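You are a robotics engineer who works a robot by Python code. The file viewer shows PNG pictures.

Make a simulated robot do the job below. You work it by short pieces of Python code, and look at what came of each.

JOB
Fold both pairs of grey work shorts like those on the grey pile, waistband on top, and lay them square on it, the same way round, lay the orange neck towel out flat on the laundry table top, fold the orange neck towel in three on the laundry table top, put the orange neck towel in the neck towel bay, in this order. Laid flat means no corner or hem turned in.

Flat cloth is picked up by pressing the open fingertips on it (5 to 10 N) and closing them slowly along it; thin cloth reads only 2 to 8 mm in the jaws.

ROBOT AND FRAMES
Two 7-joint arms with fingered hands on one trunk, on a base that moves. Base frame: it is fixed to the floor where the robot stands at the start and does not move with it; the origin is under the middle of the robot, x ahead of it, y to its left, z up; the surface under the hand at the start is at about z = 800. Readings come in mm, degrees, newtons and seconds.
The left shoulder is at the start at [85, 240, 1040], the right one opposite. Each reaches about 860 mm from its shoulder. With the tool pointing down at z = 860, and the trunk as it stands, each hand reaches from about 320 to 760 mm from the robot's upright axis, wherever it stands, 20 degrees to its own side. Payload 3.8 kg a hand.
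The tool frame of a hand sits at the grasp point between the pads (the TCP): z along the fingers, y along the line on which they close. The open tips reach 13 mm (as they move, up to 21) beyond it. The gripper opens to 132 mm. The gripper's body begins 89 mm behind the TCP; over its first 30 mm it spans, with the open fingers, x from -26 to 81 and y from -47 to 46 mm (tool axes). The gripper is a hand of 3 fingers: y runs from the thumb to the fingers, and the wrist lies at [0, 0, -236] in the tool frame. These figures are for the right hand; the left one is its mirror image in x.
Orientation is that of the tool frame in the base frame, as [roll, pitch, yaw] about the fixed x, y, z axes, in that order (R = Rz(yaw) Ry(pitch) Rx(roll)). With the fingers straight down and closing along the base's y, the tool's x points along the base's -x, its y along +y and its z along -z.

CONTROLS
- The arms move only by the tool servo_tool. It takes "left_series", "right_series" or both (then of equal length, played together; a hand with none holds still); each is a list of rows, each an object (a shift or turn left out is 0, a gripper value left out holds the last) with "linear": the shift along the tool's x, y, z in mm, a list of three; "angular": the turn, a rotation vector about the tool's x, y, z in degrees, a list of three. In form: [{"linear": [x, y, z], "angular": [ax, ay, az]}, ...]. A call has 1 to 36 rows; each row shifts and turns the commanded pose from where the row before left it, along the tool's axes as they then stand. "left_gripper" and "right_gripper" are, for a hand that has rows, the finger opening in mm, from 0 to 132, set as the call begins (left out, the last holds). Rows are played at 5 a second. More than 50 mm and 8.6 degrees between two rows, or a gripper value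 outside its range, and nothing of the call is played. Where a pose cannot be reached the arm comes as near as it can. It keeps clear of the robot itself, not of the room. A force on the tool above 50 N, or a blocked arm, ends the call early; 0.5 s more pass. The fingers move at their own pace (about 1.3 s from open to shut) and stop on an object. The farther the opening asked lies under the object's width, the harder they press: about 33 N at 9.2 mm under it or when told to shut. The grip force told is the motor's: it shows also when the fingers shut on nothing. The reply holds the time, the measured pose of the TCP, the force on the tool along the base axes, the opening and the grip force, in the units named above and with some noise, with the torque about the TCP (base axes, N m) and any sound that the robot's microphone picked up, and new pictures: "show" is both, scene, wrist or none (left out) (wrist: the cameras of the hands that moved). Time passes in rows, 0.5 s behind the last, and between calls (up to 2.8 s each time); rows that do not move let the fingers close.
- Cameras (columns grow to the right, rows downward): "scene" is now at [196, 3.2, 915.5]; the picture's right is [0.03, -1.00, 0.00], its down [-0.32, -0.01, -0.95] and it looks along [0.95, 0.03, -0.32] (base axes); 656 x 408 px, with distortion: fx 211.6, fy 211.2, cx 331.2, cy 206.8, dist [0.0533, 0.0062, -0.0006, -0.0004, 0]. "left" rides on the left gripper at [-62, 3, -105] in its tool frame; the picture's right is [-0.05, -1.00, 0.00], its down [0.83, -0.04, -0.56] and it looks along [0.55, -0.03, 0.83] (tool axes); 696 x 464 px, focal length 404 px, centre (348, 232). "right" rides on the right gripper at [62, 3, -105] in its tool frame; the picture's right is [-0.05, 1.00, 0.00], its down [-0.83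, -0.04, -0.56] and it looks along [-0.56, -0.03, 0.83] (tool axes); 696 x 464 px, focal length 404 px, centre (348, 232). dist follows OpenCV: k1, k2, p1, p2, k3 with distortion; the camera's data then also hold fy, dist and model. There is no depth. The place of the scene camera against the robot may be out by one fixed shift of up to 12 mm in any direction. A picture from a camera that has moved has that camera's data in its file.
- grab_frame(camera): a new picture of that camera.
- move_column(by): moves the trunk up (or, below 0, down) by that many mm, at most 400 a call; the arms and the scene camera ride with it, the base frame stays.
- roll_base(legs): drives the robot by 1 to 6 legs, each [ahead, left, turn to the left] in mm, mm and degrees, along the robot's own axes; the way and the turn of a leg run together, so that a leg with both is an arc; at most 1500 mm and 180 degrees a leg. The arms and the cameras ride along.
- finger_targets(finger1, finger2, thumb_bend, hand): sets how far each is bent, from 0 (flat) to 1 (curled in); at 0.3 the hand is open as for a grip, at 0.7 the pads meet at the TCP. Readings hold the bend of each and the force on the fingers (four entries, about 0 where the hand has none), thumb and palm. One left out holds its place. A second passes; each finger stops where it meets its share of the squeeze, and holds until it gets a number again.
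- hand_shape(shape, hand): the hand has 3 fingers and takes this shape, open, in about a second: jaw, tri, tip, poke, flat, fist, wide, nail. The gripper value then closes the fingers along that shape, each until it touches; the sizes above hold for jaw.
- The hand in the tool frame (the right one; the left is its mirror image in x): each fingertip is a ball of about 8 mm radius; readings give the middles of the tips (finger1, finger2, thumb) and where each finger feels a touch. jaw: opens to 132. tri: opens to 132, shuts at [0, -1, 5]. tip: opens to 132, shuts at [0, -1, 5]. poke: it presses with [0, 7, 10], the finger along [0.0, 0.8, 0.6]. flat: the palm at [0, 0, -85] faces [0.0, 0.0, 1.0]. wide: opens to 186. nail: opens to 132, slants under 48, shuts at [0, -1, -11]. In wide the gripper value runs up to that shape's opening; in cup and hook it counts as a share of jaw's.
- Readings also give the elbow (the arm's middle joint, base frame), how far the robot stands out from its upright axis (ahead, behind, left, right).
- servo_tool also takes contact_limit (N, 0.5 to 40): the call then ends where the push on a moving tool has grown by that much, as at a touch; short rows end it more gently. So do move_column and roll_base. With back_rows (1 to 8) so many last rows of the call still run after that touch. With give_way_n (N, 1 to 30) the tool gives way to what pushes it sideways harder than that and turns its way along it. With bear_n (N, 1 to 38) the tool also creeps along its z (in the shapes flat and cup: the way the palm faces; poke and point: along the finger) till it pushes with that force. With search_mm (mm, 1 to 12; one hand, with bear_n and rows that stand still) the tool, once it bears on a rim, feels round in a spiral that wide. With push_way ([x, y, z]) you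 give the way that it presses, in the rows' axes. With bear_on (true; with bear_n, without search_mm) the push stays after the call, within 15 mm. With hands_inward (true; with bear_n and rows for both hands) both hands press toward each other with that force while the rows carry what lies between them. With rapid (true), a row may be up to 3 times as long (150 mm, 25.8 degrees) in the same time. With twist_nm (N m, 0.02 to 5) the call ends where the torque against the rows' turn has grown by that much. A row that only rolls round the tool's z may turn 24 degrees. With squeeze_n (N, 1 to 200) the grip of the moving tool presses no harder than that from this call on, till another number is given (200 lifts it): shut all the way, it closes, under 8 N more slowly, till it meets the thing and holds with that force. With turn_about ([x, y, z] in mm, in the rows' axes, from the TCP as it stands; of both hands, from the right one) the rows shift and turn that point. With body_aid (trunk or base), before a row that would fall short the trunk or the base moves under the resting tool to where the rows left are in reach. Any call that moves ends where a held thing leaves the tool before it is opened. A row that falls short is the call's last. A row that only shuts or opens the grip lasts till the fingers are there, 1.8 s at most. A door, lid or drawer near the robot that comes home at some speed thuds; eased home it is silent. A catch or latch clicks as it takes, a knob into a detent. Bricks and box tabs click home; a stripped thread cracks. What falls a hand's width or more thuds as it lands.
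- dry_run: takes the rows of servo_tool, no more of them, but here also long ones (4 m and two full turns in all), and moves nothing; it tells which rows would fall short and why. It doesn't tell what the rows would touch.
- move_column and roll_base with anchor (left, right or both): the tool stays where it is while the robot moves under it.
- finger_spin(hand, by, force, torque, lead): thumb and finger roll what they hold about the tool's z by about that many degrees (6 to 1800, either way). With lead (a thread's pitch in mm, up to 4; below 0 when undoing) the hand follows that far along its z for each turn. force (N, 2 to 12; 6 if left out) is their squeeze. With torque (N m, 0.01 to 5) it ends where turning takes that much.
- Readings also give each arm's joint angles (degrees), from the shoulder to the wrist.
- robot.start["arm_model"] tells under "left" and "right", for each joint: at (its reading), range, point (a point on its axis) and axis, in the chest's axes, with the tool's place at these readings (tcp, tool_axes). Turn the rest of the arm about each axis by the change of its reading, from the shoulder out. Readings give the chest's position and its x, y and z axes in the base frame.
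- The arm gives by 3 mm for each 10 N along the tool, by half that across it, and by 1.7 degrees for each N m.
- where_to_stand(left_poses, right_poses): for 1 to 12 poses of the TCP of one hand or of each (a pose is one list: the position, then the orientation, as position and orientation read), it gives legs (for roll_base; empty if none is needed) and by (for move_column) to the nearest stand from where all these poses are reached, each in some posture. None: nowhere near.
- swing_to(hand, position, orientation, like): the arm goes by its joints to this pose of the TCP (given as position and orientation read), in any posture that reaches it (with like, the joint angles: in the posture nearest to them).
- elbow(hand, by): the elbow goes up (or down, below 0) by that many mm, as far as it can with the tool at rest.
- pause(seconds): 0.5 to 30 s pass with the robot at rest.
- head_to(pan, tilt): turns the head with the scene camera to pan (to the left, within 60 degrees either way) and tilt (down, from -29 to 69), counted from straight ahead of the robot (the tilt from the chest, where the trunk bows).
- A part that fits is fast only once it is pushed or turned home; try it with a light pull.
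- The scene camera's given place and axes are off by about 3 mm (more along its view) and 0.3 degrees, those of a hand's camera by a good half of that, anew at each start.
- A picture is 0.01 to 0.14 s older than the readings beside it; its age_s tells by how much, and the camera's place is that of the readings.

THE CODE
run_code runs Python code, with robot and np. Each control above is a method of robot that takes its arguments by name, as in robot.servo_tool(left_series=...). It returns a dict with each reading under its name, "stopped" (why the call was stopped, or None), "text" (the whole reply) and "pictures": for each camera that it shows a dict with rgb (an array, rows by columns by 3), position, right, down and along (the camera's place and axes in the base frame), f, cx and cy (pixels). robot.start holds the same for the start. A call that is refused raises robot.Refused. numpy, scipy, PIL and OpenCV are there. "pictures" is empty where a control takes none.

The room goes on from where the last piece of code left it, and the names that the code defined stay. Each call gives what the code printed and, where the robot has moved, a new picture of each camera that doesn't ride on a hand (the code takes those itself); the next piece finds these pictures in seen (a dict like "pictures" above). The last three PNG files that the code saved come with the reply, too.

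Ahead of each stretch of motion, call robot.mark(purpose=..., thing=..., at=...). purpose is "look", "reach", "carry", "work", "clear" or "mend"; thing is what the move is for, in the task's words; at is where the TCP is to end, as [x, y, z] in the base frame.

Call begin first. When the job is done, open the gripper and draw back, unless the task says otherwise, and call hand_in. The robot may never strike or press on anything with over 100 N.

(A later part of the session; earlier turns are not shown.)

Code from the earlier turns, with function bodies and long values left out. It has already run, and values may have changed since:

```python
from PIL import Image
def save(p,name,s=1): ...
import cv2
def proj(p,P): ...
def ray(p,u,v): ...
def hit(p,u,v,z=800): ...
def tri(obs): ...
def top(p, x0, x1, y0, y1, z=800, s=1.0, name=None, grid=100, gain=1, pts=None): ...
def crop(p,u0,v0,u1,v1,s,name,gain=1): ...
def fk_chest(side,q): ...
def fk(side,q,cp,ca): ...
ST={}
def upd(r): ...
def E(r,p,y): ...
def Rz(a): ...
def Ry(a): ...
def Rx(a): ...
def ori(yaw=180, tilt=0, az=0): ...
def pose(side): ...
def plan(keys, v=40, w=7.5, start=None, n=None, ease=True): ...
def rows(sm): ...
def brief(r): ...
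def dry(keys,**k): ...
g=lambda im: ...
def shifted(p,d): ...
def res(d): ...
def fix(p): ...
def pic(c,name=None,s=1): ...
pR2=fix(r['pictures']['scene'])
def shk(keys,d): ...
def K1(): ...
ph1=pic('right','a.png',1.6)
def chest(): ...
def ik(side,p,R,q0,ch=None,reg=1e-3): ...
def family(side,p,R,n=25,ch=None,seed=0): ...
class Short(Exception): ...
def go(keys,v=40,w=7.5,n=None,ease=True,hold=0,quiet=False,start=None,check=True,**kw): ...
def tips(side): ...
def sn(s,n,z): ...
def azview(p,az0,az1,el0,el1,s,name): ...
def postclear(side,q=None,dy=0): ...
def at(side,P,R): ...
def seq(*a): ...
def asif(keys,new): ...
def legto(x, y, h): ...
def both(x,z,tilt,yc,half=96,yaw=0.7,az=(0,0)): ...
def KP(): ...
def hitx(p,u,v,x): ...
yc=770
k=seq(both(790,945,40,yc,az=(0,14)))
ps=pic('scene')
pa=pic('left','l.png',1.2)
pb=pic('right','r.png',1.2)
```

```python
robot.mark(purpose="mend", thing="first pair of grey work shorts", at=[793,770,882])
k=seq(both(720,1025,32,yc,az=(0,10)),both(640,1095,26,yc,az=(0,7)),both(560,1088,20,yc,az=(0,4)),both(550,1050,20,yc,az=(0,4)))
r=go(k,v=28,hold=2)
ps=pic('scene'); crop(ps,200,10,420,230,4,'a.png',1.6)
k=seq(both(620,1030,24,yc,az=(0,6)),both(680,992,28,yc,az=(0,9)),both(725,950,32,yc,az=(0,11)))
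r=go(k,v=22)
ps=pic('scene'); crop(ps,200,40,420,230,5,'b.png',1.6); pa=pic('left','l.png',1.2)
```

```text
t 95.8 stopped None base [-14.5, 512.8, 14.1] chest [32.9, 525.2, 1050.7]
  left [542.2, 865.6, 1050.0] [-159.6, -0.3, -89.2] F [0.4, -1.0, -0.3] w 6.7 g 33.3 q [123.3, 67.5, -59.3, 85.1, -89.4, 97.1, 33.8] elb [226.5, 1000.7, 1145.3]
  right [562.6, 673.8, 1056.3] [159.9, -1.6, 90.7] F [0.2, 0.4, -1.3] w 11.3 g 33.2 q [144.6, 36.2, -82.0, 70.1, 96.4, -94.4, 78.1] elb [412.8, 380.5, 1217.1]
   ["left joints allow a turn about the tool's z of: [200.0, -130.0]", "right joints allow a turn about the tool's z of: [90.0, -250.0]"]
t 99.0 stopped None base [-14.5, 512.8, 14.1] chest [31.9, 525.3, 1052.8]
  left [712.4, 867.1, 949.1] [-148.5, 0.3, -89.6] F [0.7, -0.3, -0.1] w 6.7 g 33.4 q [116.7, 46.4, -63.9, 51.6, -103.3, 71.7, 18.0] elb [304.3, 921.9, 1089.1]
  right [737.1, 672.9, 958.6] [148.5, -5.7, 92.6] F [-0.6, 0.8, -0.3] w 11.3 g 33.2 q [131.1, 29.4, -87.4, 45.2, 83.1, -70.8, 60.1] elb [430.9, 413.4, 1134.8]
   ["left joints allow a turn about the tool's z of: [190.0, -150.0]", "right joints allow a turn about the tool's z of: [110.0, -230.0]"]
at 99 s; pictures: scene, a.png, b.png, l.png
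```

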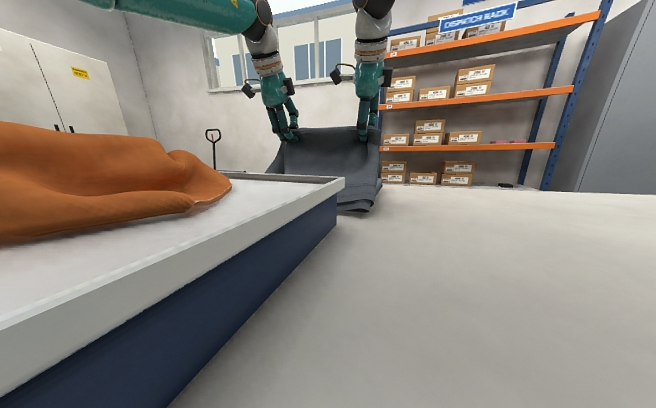

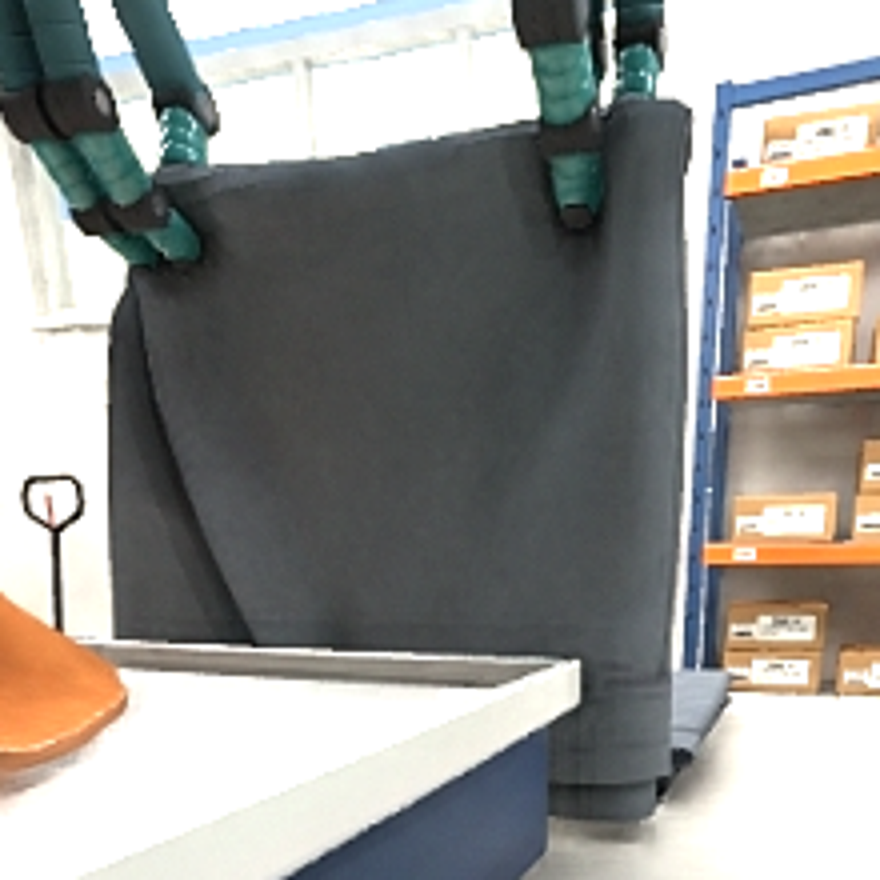

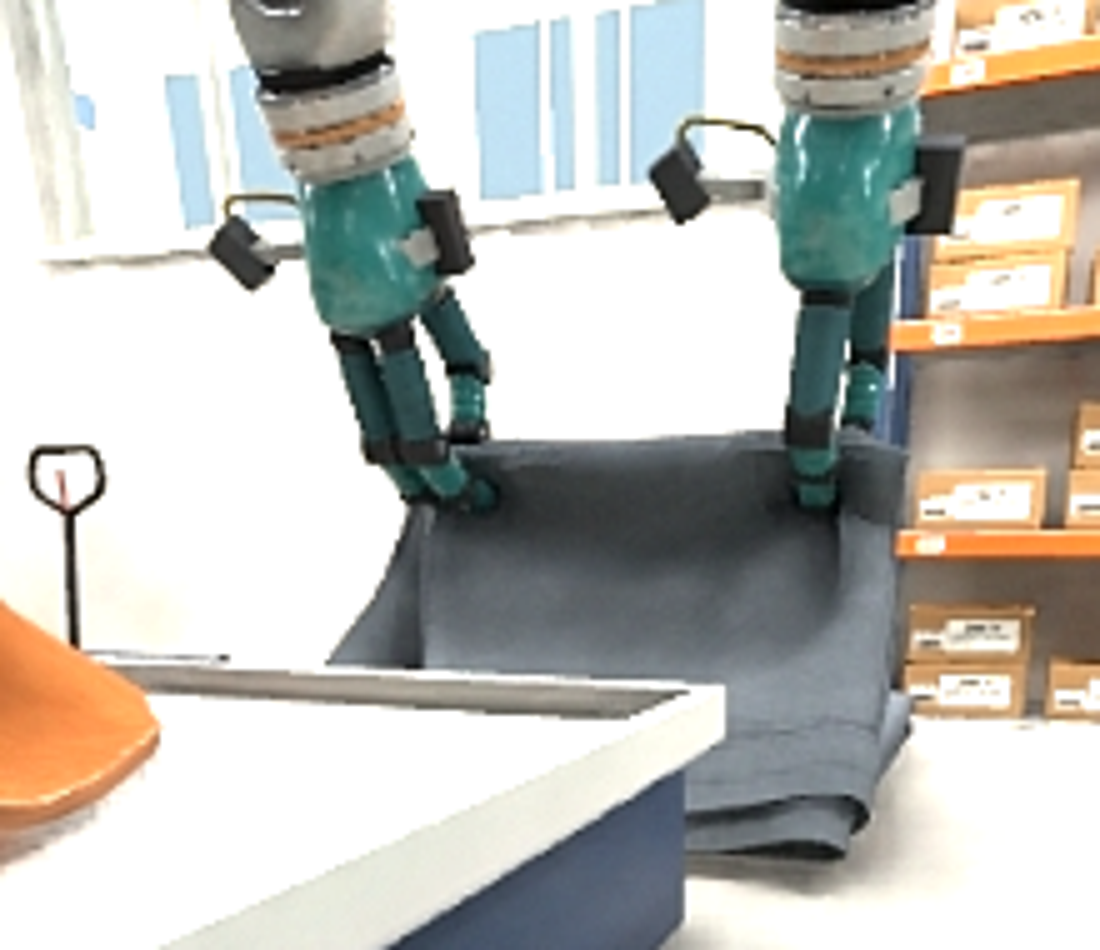

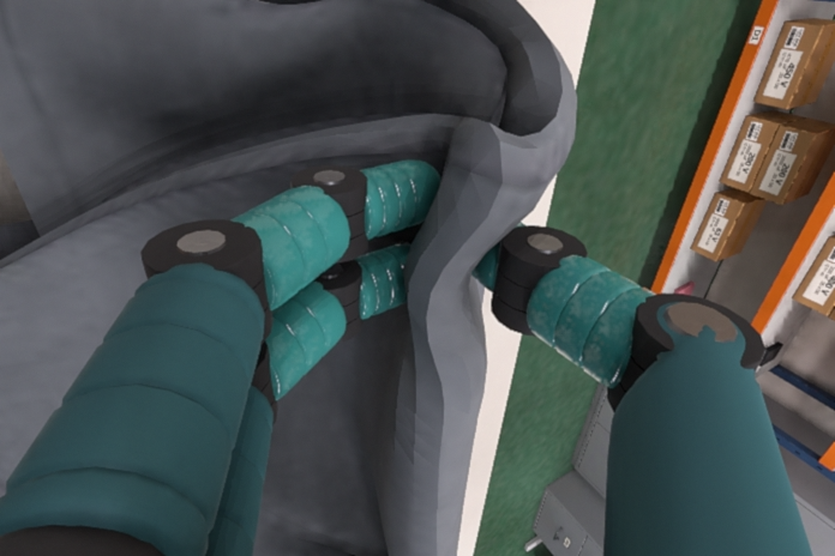

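```python
robot.mark(purpose="carry", thing="first pair of grey work shorts", at=[793,770,882])
k=seq(both(765,918,35,yc,az=(0,13)),both(792,890,37,yc,az=(0,14)))
r=go(k,v=18)
ps=pic('scene'); crop(ps,240,80,420,230,6,'b.png',1.6); pa=pic('left','l.png',1.2);pb=pic('right','r.png',1.2)
```

```text
Traceback (most recent call last):
  File "code44", line 4, in <module>
    r=go(k,v=18)
  File "code17", line 9, in go
    if 'every row is in reach' not in d['text']: raise Short(d['text'])
                                                 ^^^^^^^^^^^^^^^^^^^^^^
Short: left hand would fall short: row 7 (row 7: the arm is stretched; short by 7.0 mm and 0.0 degrees; the last pose is in reach with the trunk moved by -50.0 mm; with body_aid the robot looks for a place from which the rows are in reach)
left fingertips at the last pose, as now bent (base frame): [[784.0, 876.0, 883.0], [784.0, 852.0, 882.0], [799.0, 865.0, 895.0]]
right fingertips at the last pose, as now bent (base frame): [[800.0, 685.0, 896.0], [802.0, 662.0, 892.0], [784.0, 674.0, 883.0]]
at 99 s; pictures: scene
```

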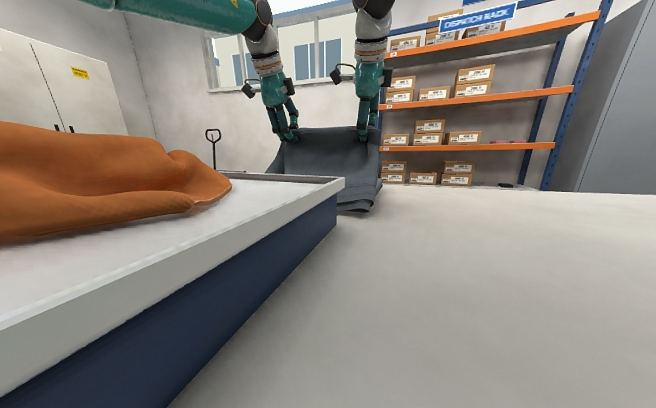

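```python
k=seq(both(765,918,36,yc,az=(3,13)),both(792,890,40,yc,az=(5,15)))
r=go(k,v=18)
ps=pic('scene'); crop(ps,240,80,420,230,6,'b.png',1.6); pa=pic('left','l.png',1.2);pb=pic('right','r.png',1.2)
```

```text
t 101.2 stopped None base [-14.5, 512.8, 14.1] chest [32.0, 525.2, 1052.8]
  left [782.2, 864.2, 888.0] [-139.7, 3.1, -88.1] F [-0.6, -2.1, -0.4] w 6.8 g 32.4 q [114.3, 32.4, -65.5, 28.5, -107.9, 53.8, 10.3] elb [328.1, 855.3, 1056.5]
  right [801.0, 671.7, 899.6] [140.8, -9.8, 94.0] F [-0.9, 2.1, -1.1] w 11.4 g 33.3 q [123.0, 24.6, -87.0, 33.1, 77.4, -55.2, 56.2] elb [433.3, 425.3, 1085.7]
   ["left joints allow a turn about the tool's z of: [180.0, -160.0]", "right joints allow a turn about the tool's z of: [110.0, -230.0]"]
at 101 s; pictures: scene, b.png, l.png, r.png
```

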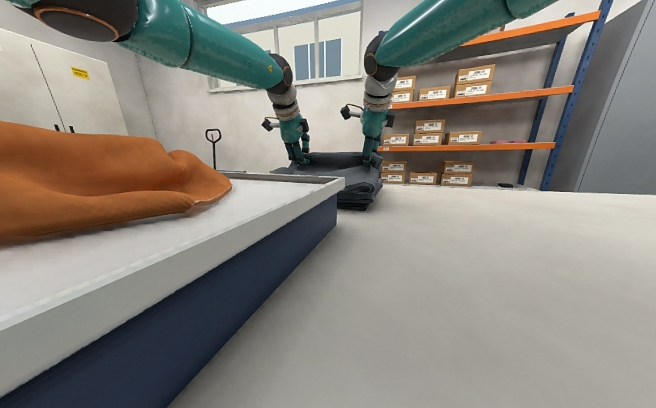

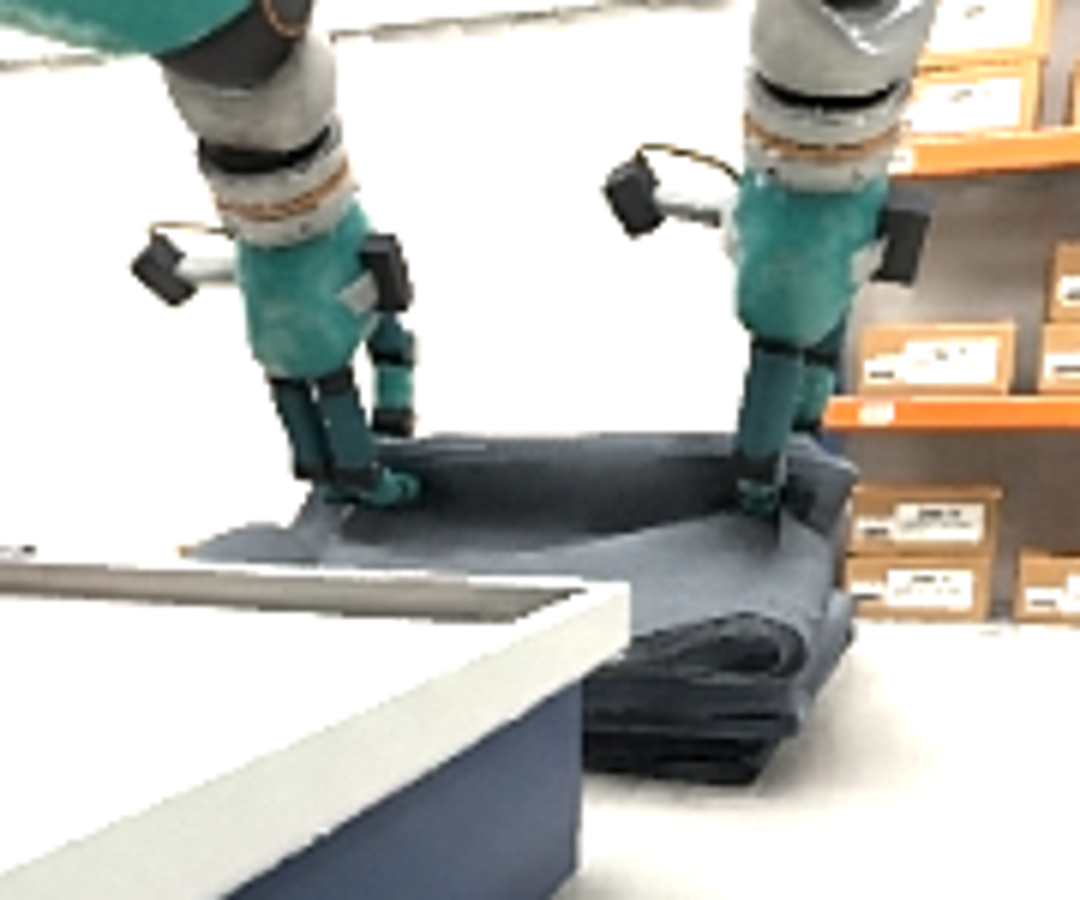

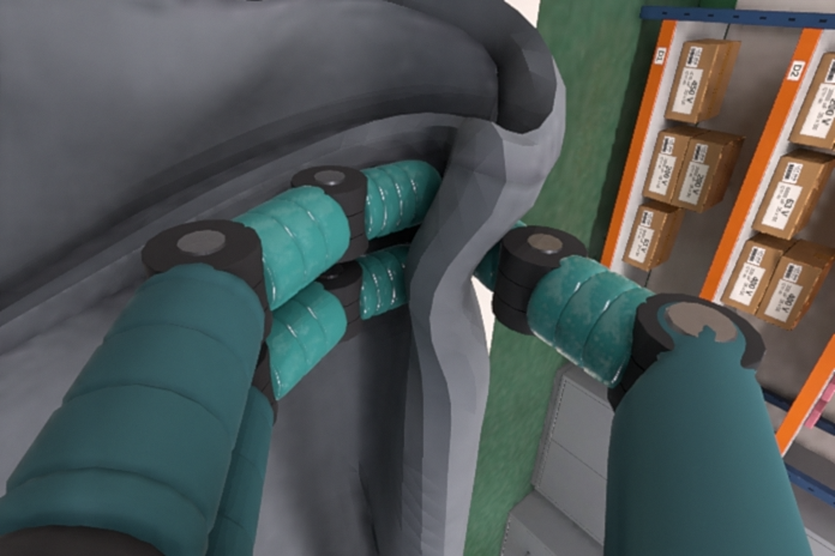

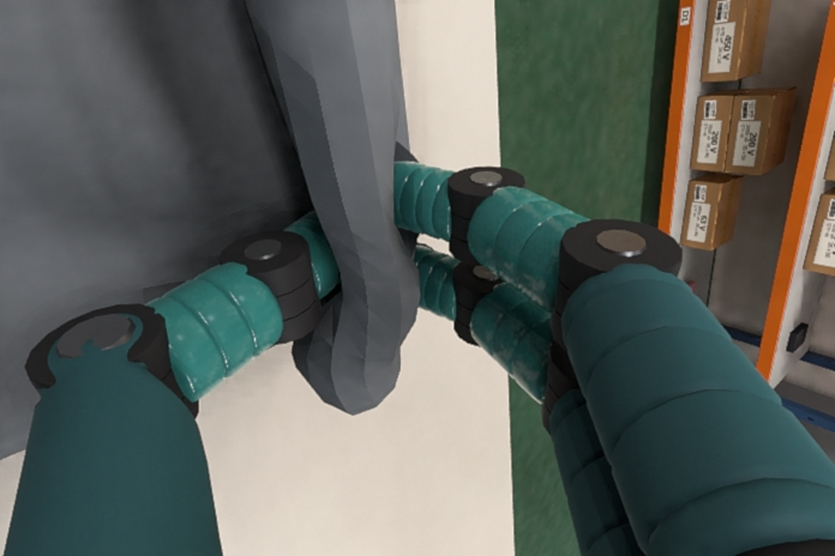

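```python
robot.mark(purpose="clear", thing="first pair of grey work shorts", at=[700,770,1060])
k=seq(both(805,900,45,yc,az=(5,15)),both(818,915,50,yc,az=(5,15)),both(805,965,48,yc,az=(5,15)))
r=go(k,v=14,left_gripper=70,right_gripper=70,quiet=True)
ps=pic('scene'); crop(ps,240,80,420,230,6,'b.png',1.6)
k={'left':[([700,900,1060],ori(275,14,-10))],'right':[([690,590,1040],ori(70,25,25))]}
r=go(k,v=35,left_gripper=110,right_gripper=110)
pa=pic('left','l.png',1.5);pb=pic('right','r.png',1.2)
```

```text
Traceback (most recent call last):
  File "code46", line 7, in <module>
    r=go(k,v=35,left_gripper=110,right_gripper=110)
  File "code17", line 9, in go
    if 'every row is in reach' not in d['text']: raise Short(d['text'])
                                                 ^^^^^^^^^^^^^^^^^^^^^^
Short: left hand would fall short: row 3, 4, 5, 6, 7 (row 3: the arm is stretched; short by 15.0 mm and 4.0 degrees; no clear posture reaches the last pose from here; it does with the base 200.0 mm ahead and 0.0 to the left; it does with the tool turned by [2.0, -30.0, 2.0] degrees about the base axes; with body_aid the robot looks for a place from which the rows are in reach)
left fingertips at the last pose, as now bent (base frame): [[658.0, 907.0, 1046.0], [660.0, 883.0, 1047.0], [744.0, 903.0, 1068.0]]
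right fingertips at the last pose, as now bent (base frame): [[732.0, 585.0, 1053.0], [726.0, 563.0, 1046.0], [652.0, 606.0, 1024.0]]
at 103 s; pictures: scene, b.png
```

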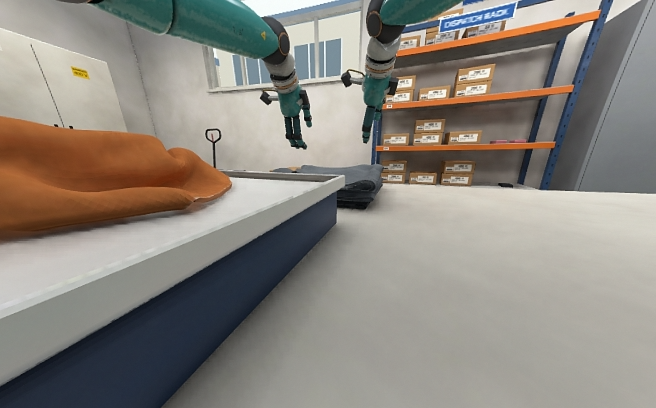

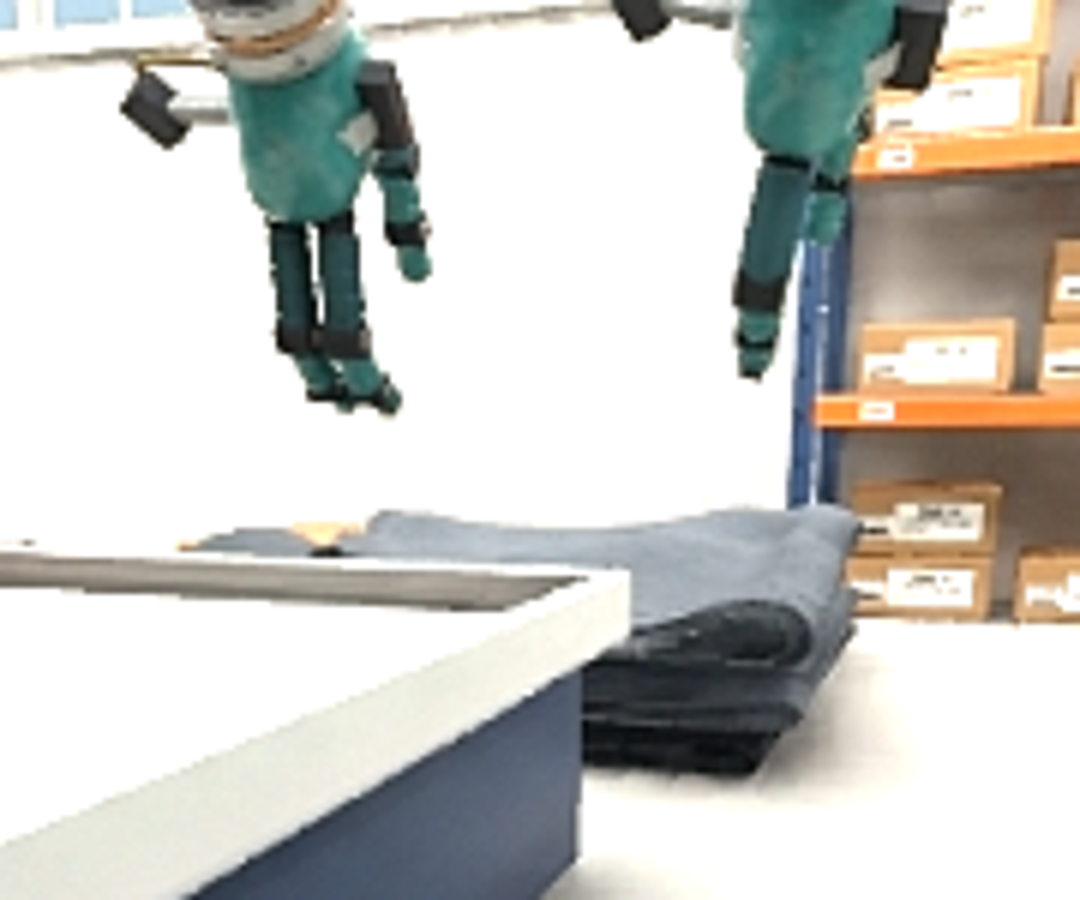

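```python
k={'left':[([665,770,1110],ori(190,48,5))],'right':[([620,420,1040],ori(90,20,0))]}
r=go(k,v=40,left_gripper=120,right_gripper=120)
pa=pic('left','l.png',1.5)
top(pa,500,950,550,1000,z=850,s=2.2,name='a.png',grid=50,pts=[(584,625),(845,635),(845,904),(584,818),(650,915)])
```

```text
t 106.3 stopped None base [-14.5, 512.8, 14.1] chest [32.7, 525.0, 1050.0]
  left [662.7, 769.7, 1111.3] [-174.6, 47.7, -167.6] F [0.1, 0.4, 0.0] w 120.6 g 0.1 q [134.2, 54.8, -72.7, 80.7, -108.1, 74.0, -34.9] elb [269.6, 933.9, 1180.8]
  right [619.8, 418.2, 1043.1] [160.0, 0.2, 90.2] F [-0.3, -0.1, -0.7] w 119.6 g 0.1 q [142.0, 75.1, -88.3, 94.1, 97.4, -90.6, 62.3] elb [389.2, 168.5, 1202.3]
   ["left joints allow a turn about the tool's z of: [140.0, -240.0]", "right joints allow a turn about the tool's z of: [110.0, -230.0]"]
at 106 s; pictures: scene, l.png, a.png
```

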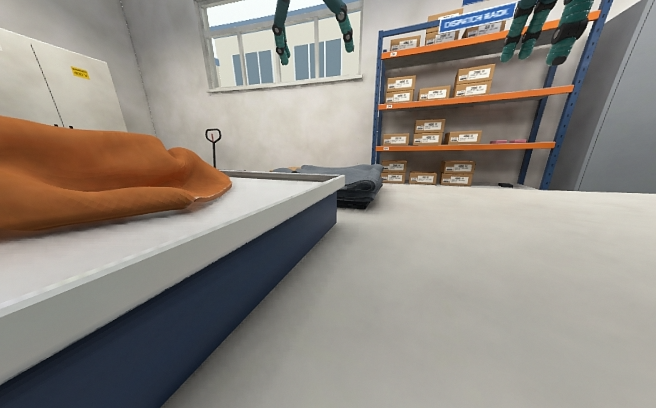

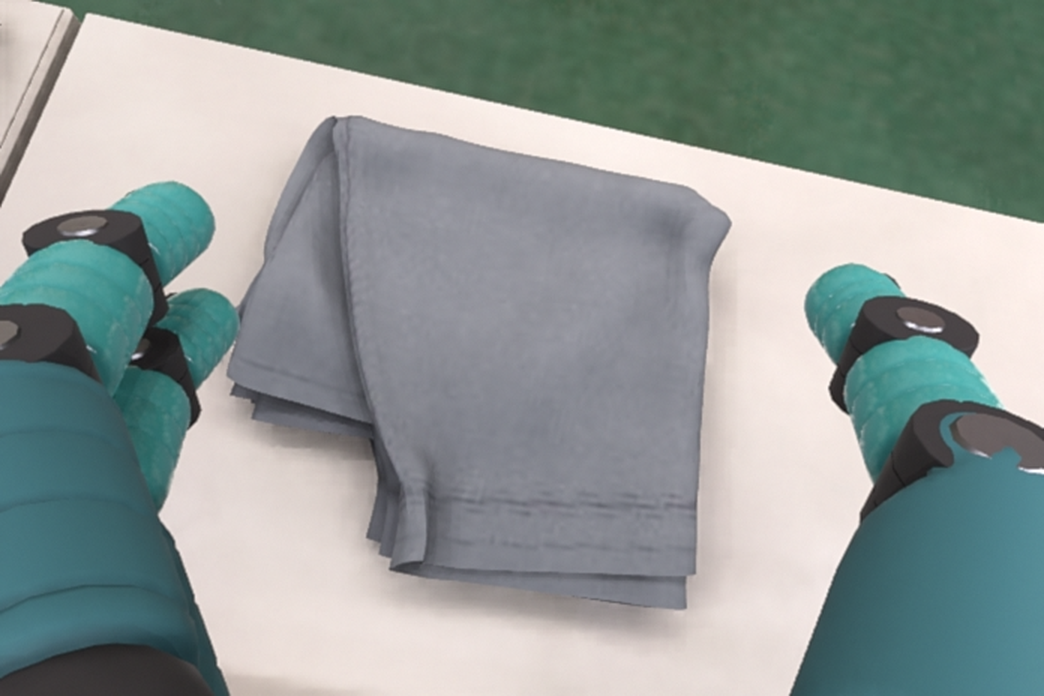

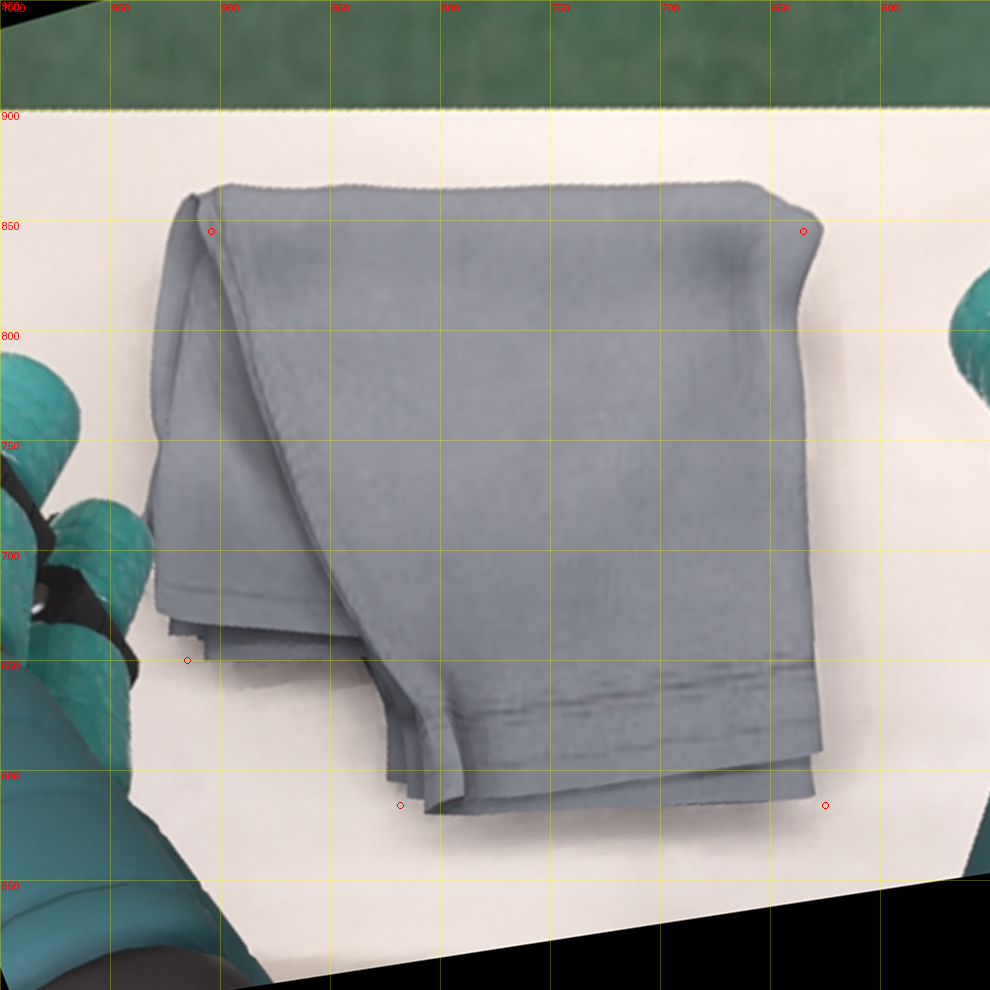

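```python
pile1=pa
robot.mark(purpose="reach", thing="second pair of grey work shorts", at=[450,-200,1060])
new=(-2,-80,0)
k=asif({'left':[(np.array([520,130,1080]),ori(200,20,-20))],'right':[(np.array([450,-230,1090]),ori(90,0,0))]},new)
r=go(k,v=40,quiet=True)
x,y,h=ST['robot x, y, heading']
r=upd(robot.roll_base(legs=[[-14,-200,-14.1],[0,-393,0]])); brief(r)
r=upd(robot.head_to(pan=-45,tilt=12))
h_s1=pic('scene','a.png',2); h_r1=pic('right','r.png',2)
```

```text
t 114.5 stopped None base [-5.0, -82.5, -0.4] chest [41.9, -81.6, 1051.1]
  left [518.6, 125.3, 1081.5] [-166.6, 15.1, -158.7] F [1.1, 0.8, 0.1] w 120.6 g 0.2 q [133.8, 81.3, -66.8, 104.4, -74.8, 95.1, -13.0] elb [288.1, 379.8, 1184.5]
  right [444.0, -233.0, 1090.3] [179.9, 0.1, 89.7] F [-0.4, -0.4, 0.1] w 119.6 g 0.1 q [148.9, 68.7, -81.4, 98.8, 123.6, -104.4, 66.1] elb [304.7, -482.0, 1236.8]
at 116 s; pictures: scene, a.png, r.png
```

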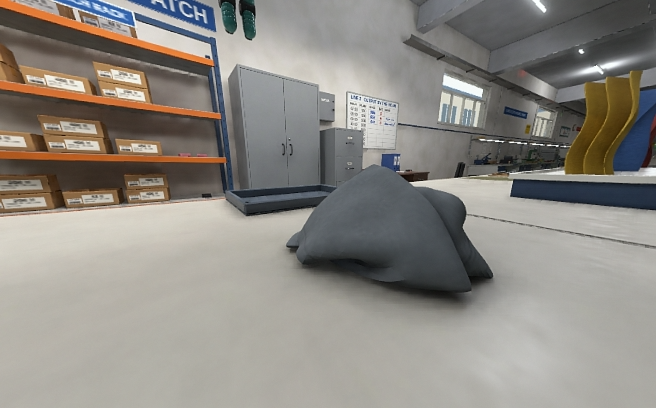

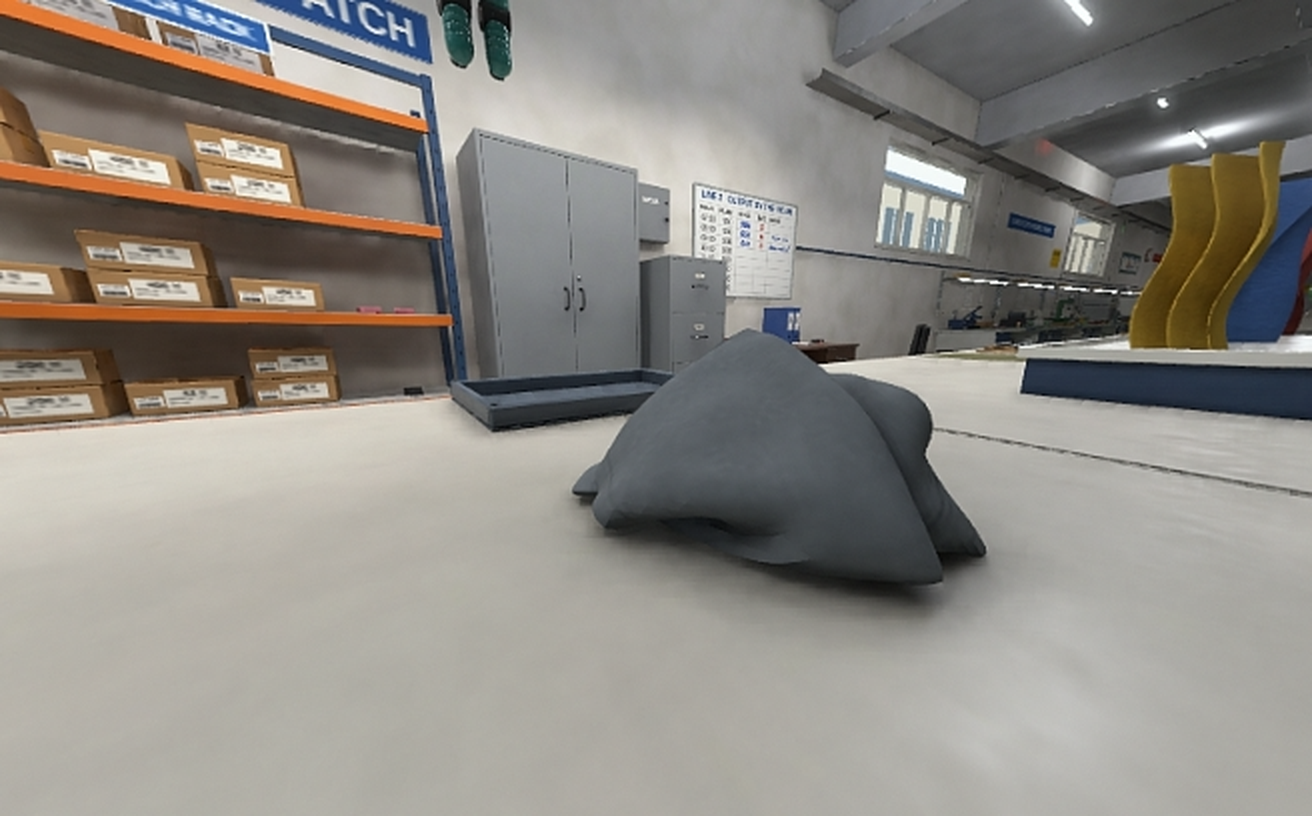

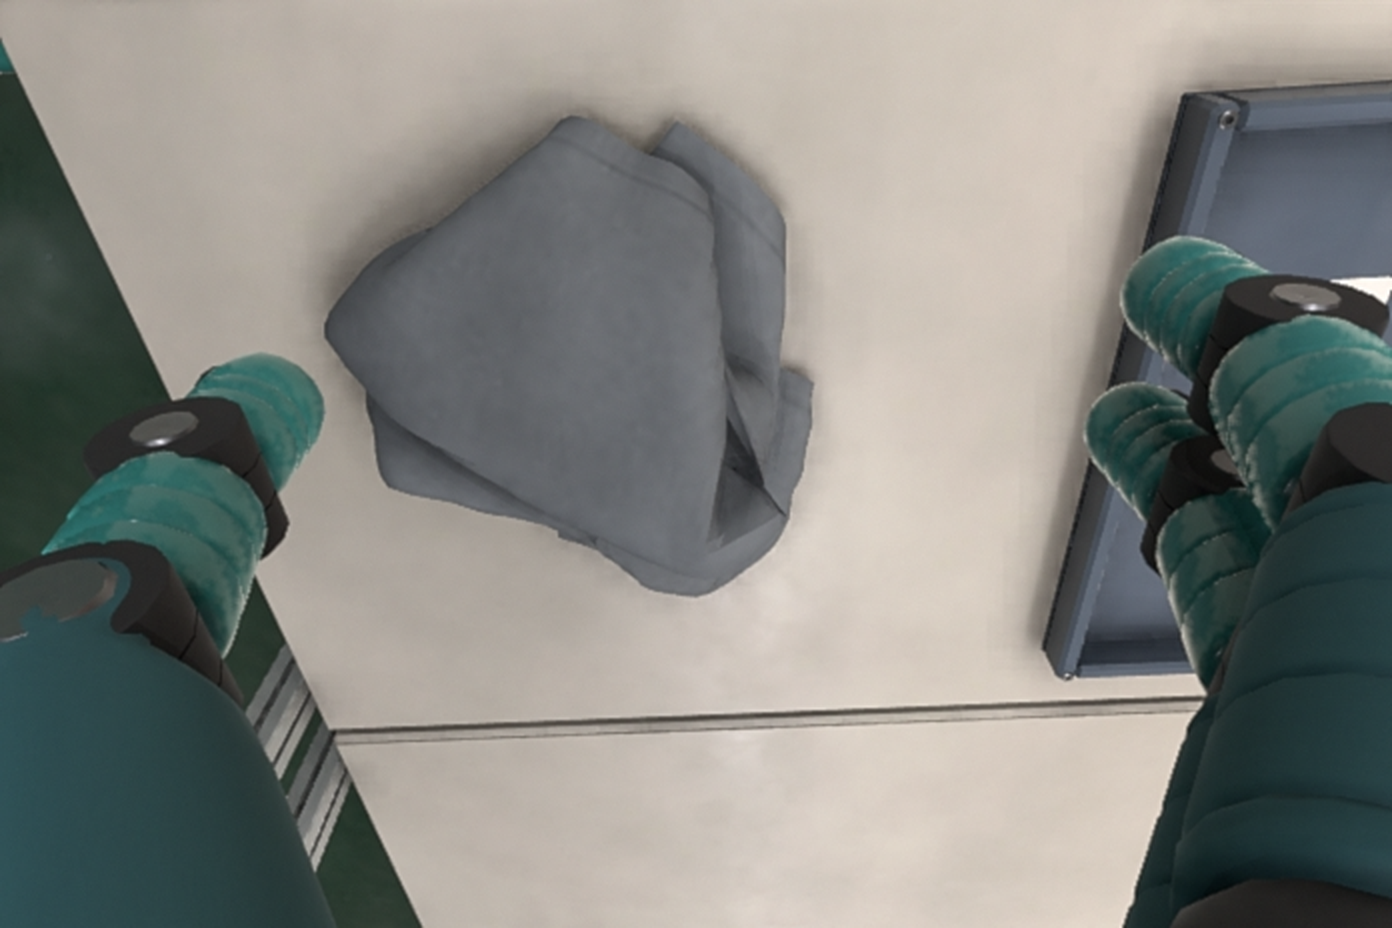

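```python
def avg(c,n=6):
    ps_=[pic(c) for i in range(n)]; q=dict(ps_[0]); q['rgb']=np.mean([p['rgb'] for p in ps_],0).round().astype(np.uint8); return q
def enh(p,u0,v0,u1,v1,s,name,lo=None,hi=None,sharp=1.0):
    a=p['rgb'][v0:v1,u0:u1].astype(np.float32)
    a=cv2.resize(a,None,fx=s,fy=s,interpolation=cv2.INTER_CUBIC)
    a=a+sharp*(a-cv2.GaussianBlur(a,(0,0),s*4))
    lo=np.percentile(a,1) if lo is None else lo; hi=np.percentile(a,60) if hi is None else hi
    Image.fromarray(np.clip((a-lo)/(hi-lo)*230,0,255).astype(np.uint8)).save(name)
h_r1=avg('right')
enh(h_r1,150,45,420,310,4,'a.png',30,150)
enh(ph1,0,20,280,280,4,'b.png',30,170)
enh(pR2,220,190,420,370,5,'c.png',20,130)
```

```text
at 116 s; pictures: a.png, b.png, c.png
```

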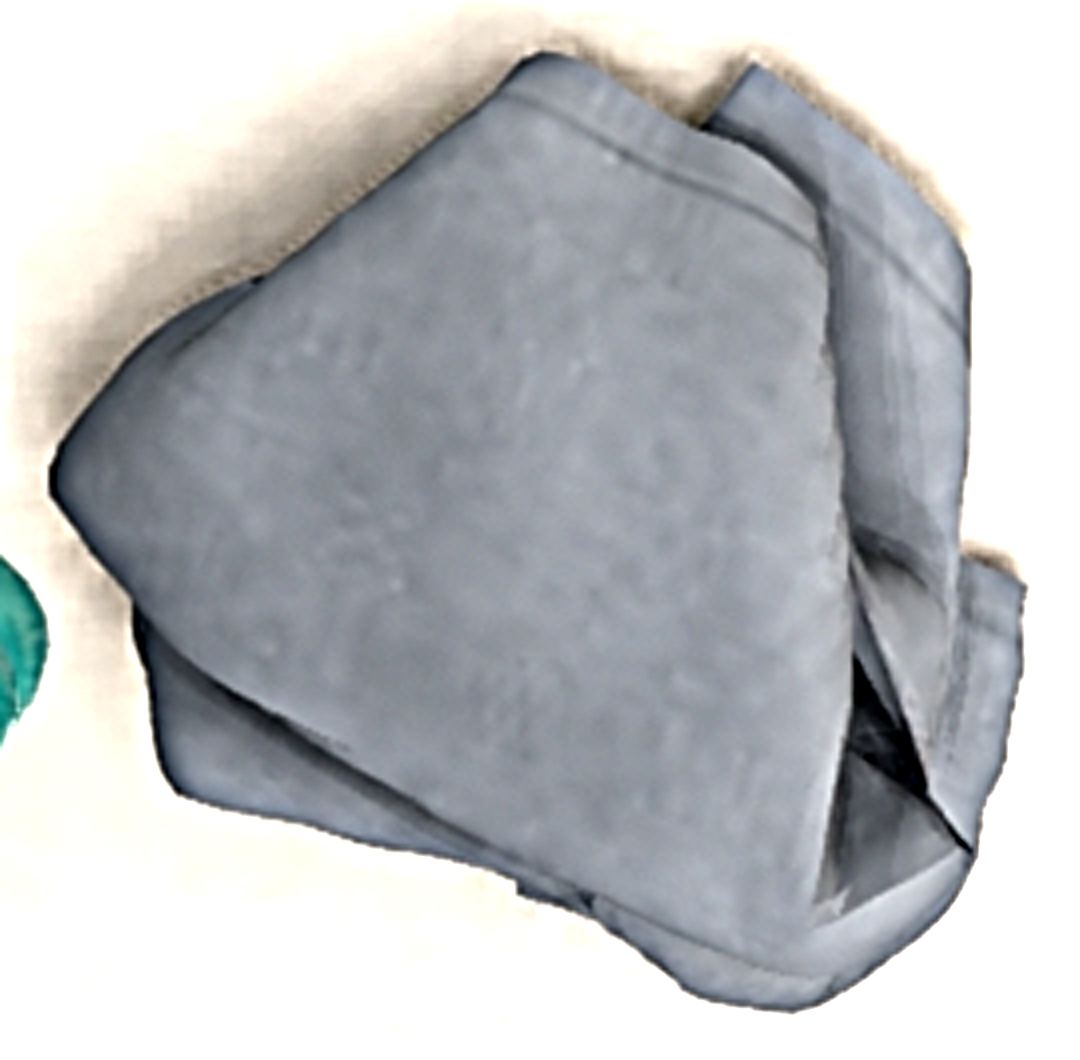

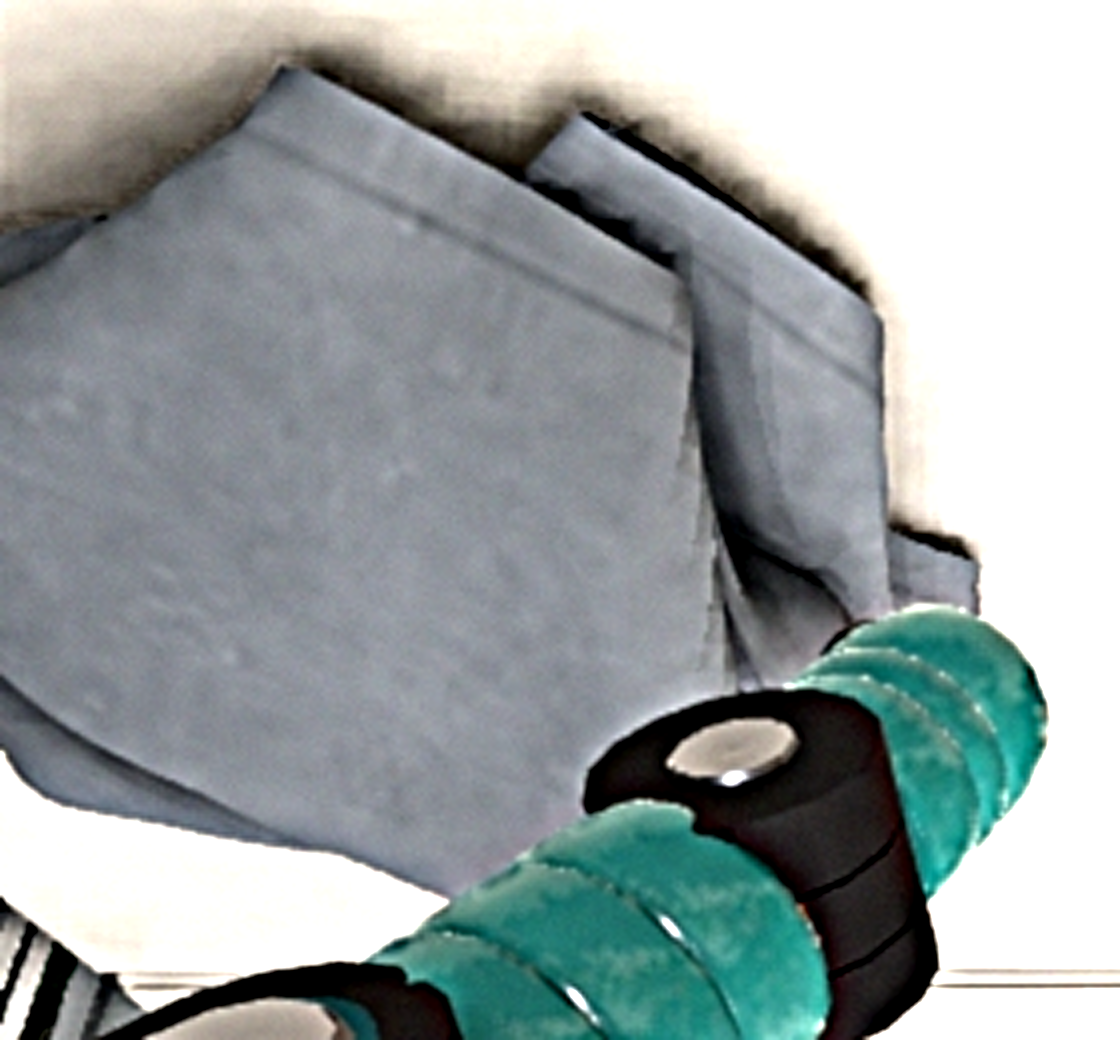

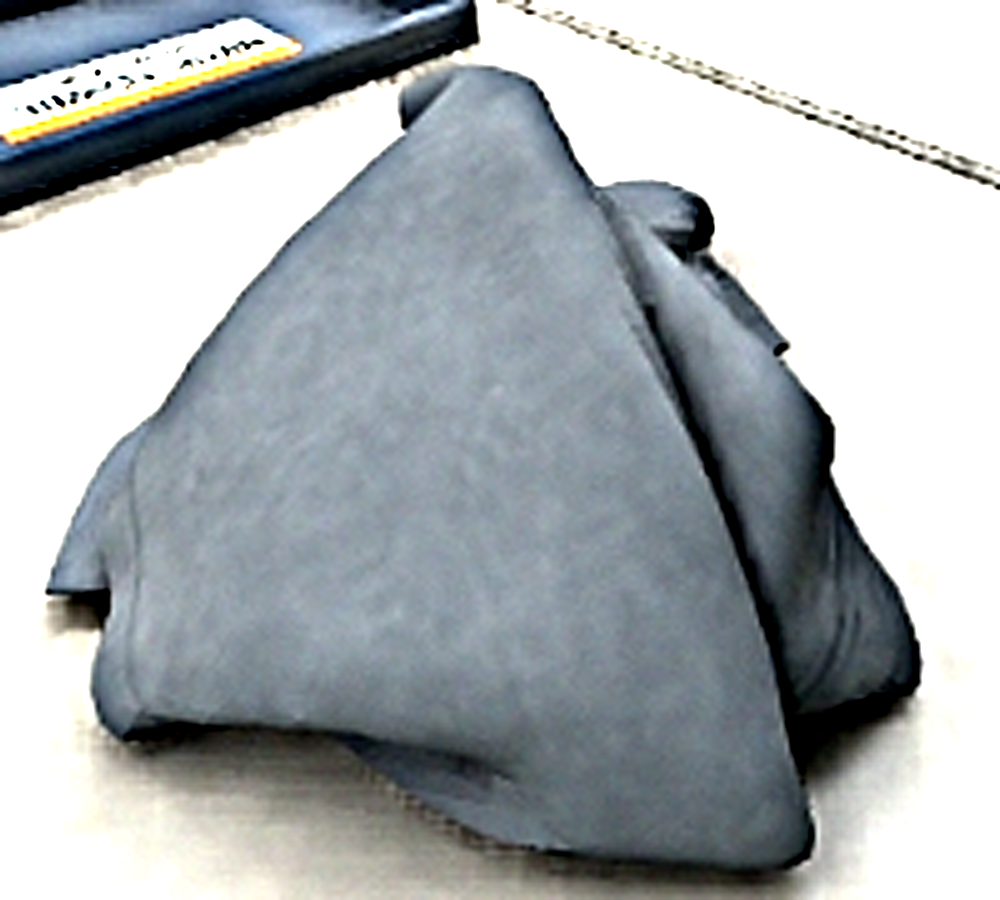

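```python
robot.mark(purpose="look", thing="second pair of grey work shorts", at=[550,-560,1000])
k={'right':[([540,-400,1060],ori(30,0,0)),([550,-560,1000],ori(-35,0,0))]}
r=go(k,v=40); print(postclear('right'))
h_r2=avg('right'); save(h_r2,'r.png',1.8)
```

```text
t 120.1 stopped None base [-5.0, -82.7, -0.4] chest [41.9, -82.3, 1049.7]
  left [518.3, 125.2, 1081.8] [-166.6, 15.1, -158.7] F [-0.2, -0.4, 0.9] w 120.6 g 0.0 q [134.0, 81.3, -66.7, 104.3, -74.7, 95.2, -13.0] elb [284.0, 376.4, 1184.2]
  right [550.1, -561.9, 1000.2] [179.9, 0.2, -35.0] F [0.2, 0.4, 0.3] w 119.6 g 0.0 q [137.7, 86.8, -98.9, 65.5, 107.7, -100.3, 131.4] elb [255.0, -566.5, 1174.7]
   ["right joints allow a turn about the tool's z of: [40.0, -300.0]"]
112.74342990833739
at 120 s; pictures: scene, r.png
```

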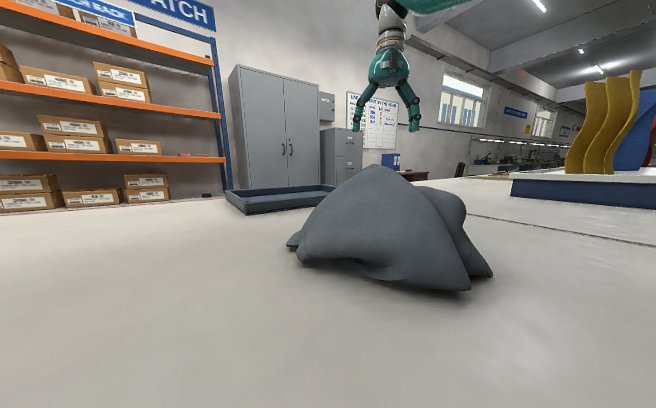

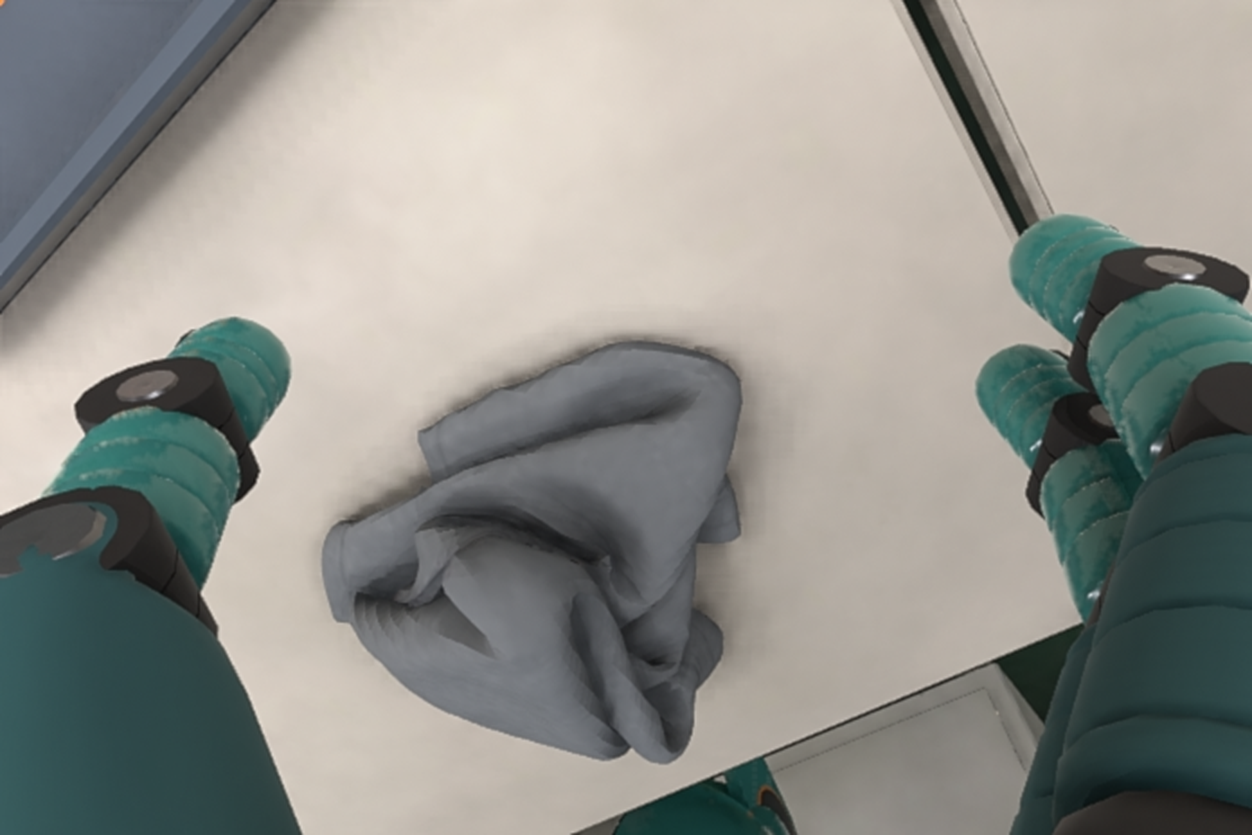

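```python
enh(h_r2,165,175,425,435,4.5,'a.png',30,170)
top(h_r2,200,600,-600,-200,z=820,s=2.5,name='b.png',grid=50,gain=1.4)
top(h_r1,200,600,-600,-200,z=820,s=2.5,name='c.png',grid=50,gain=1.4)
```

```text
at 120 s; pictures: a.png, b.png, c.png
```

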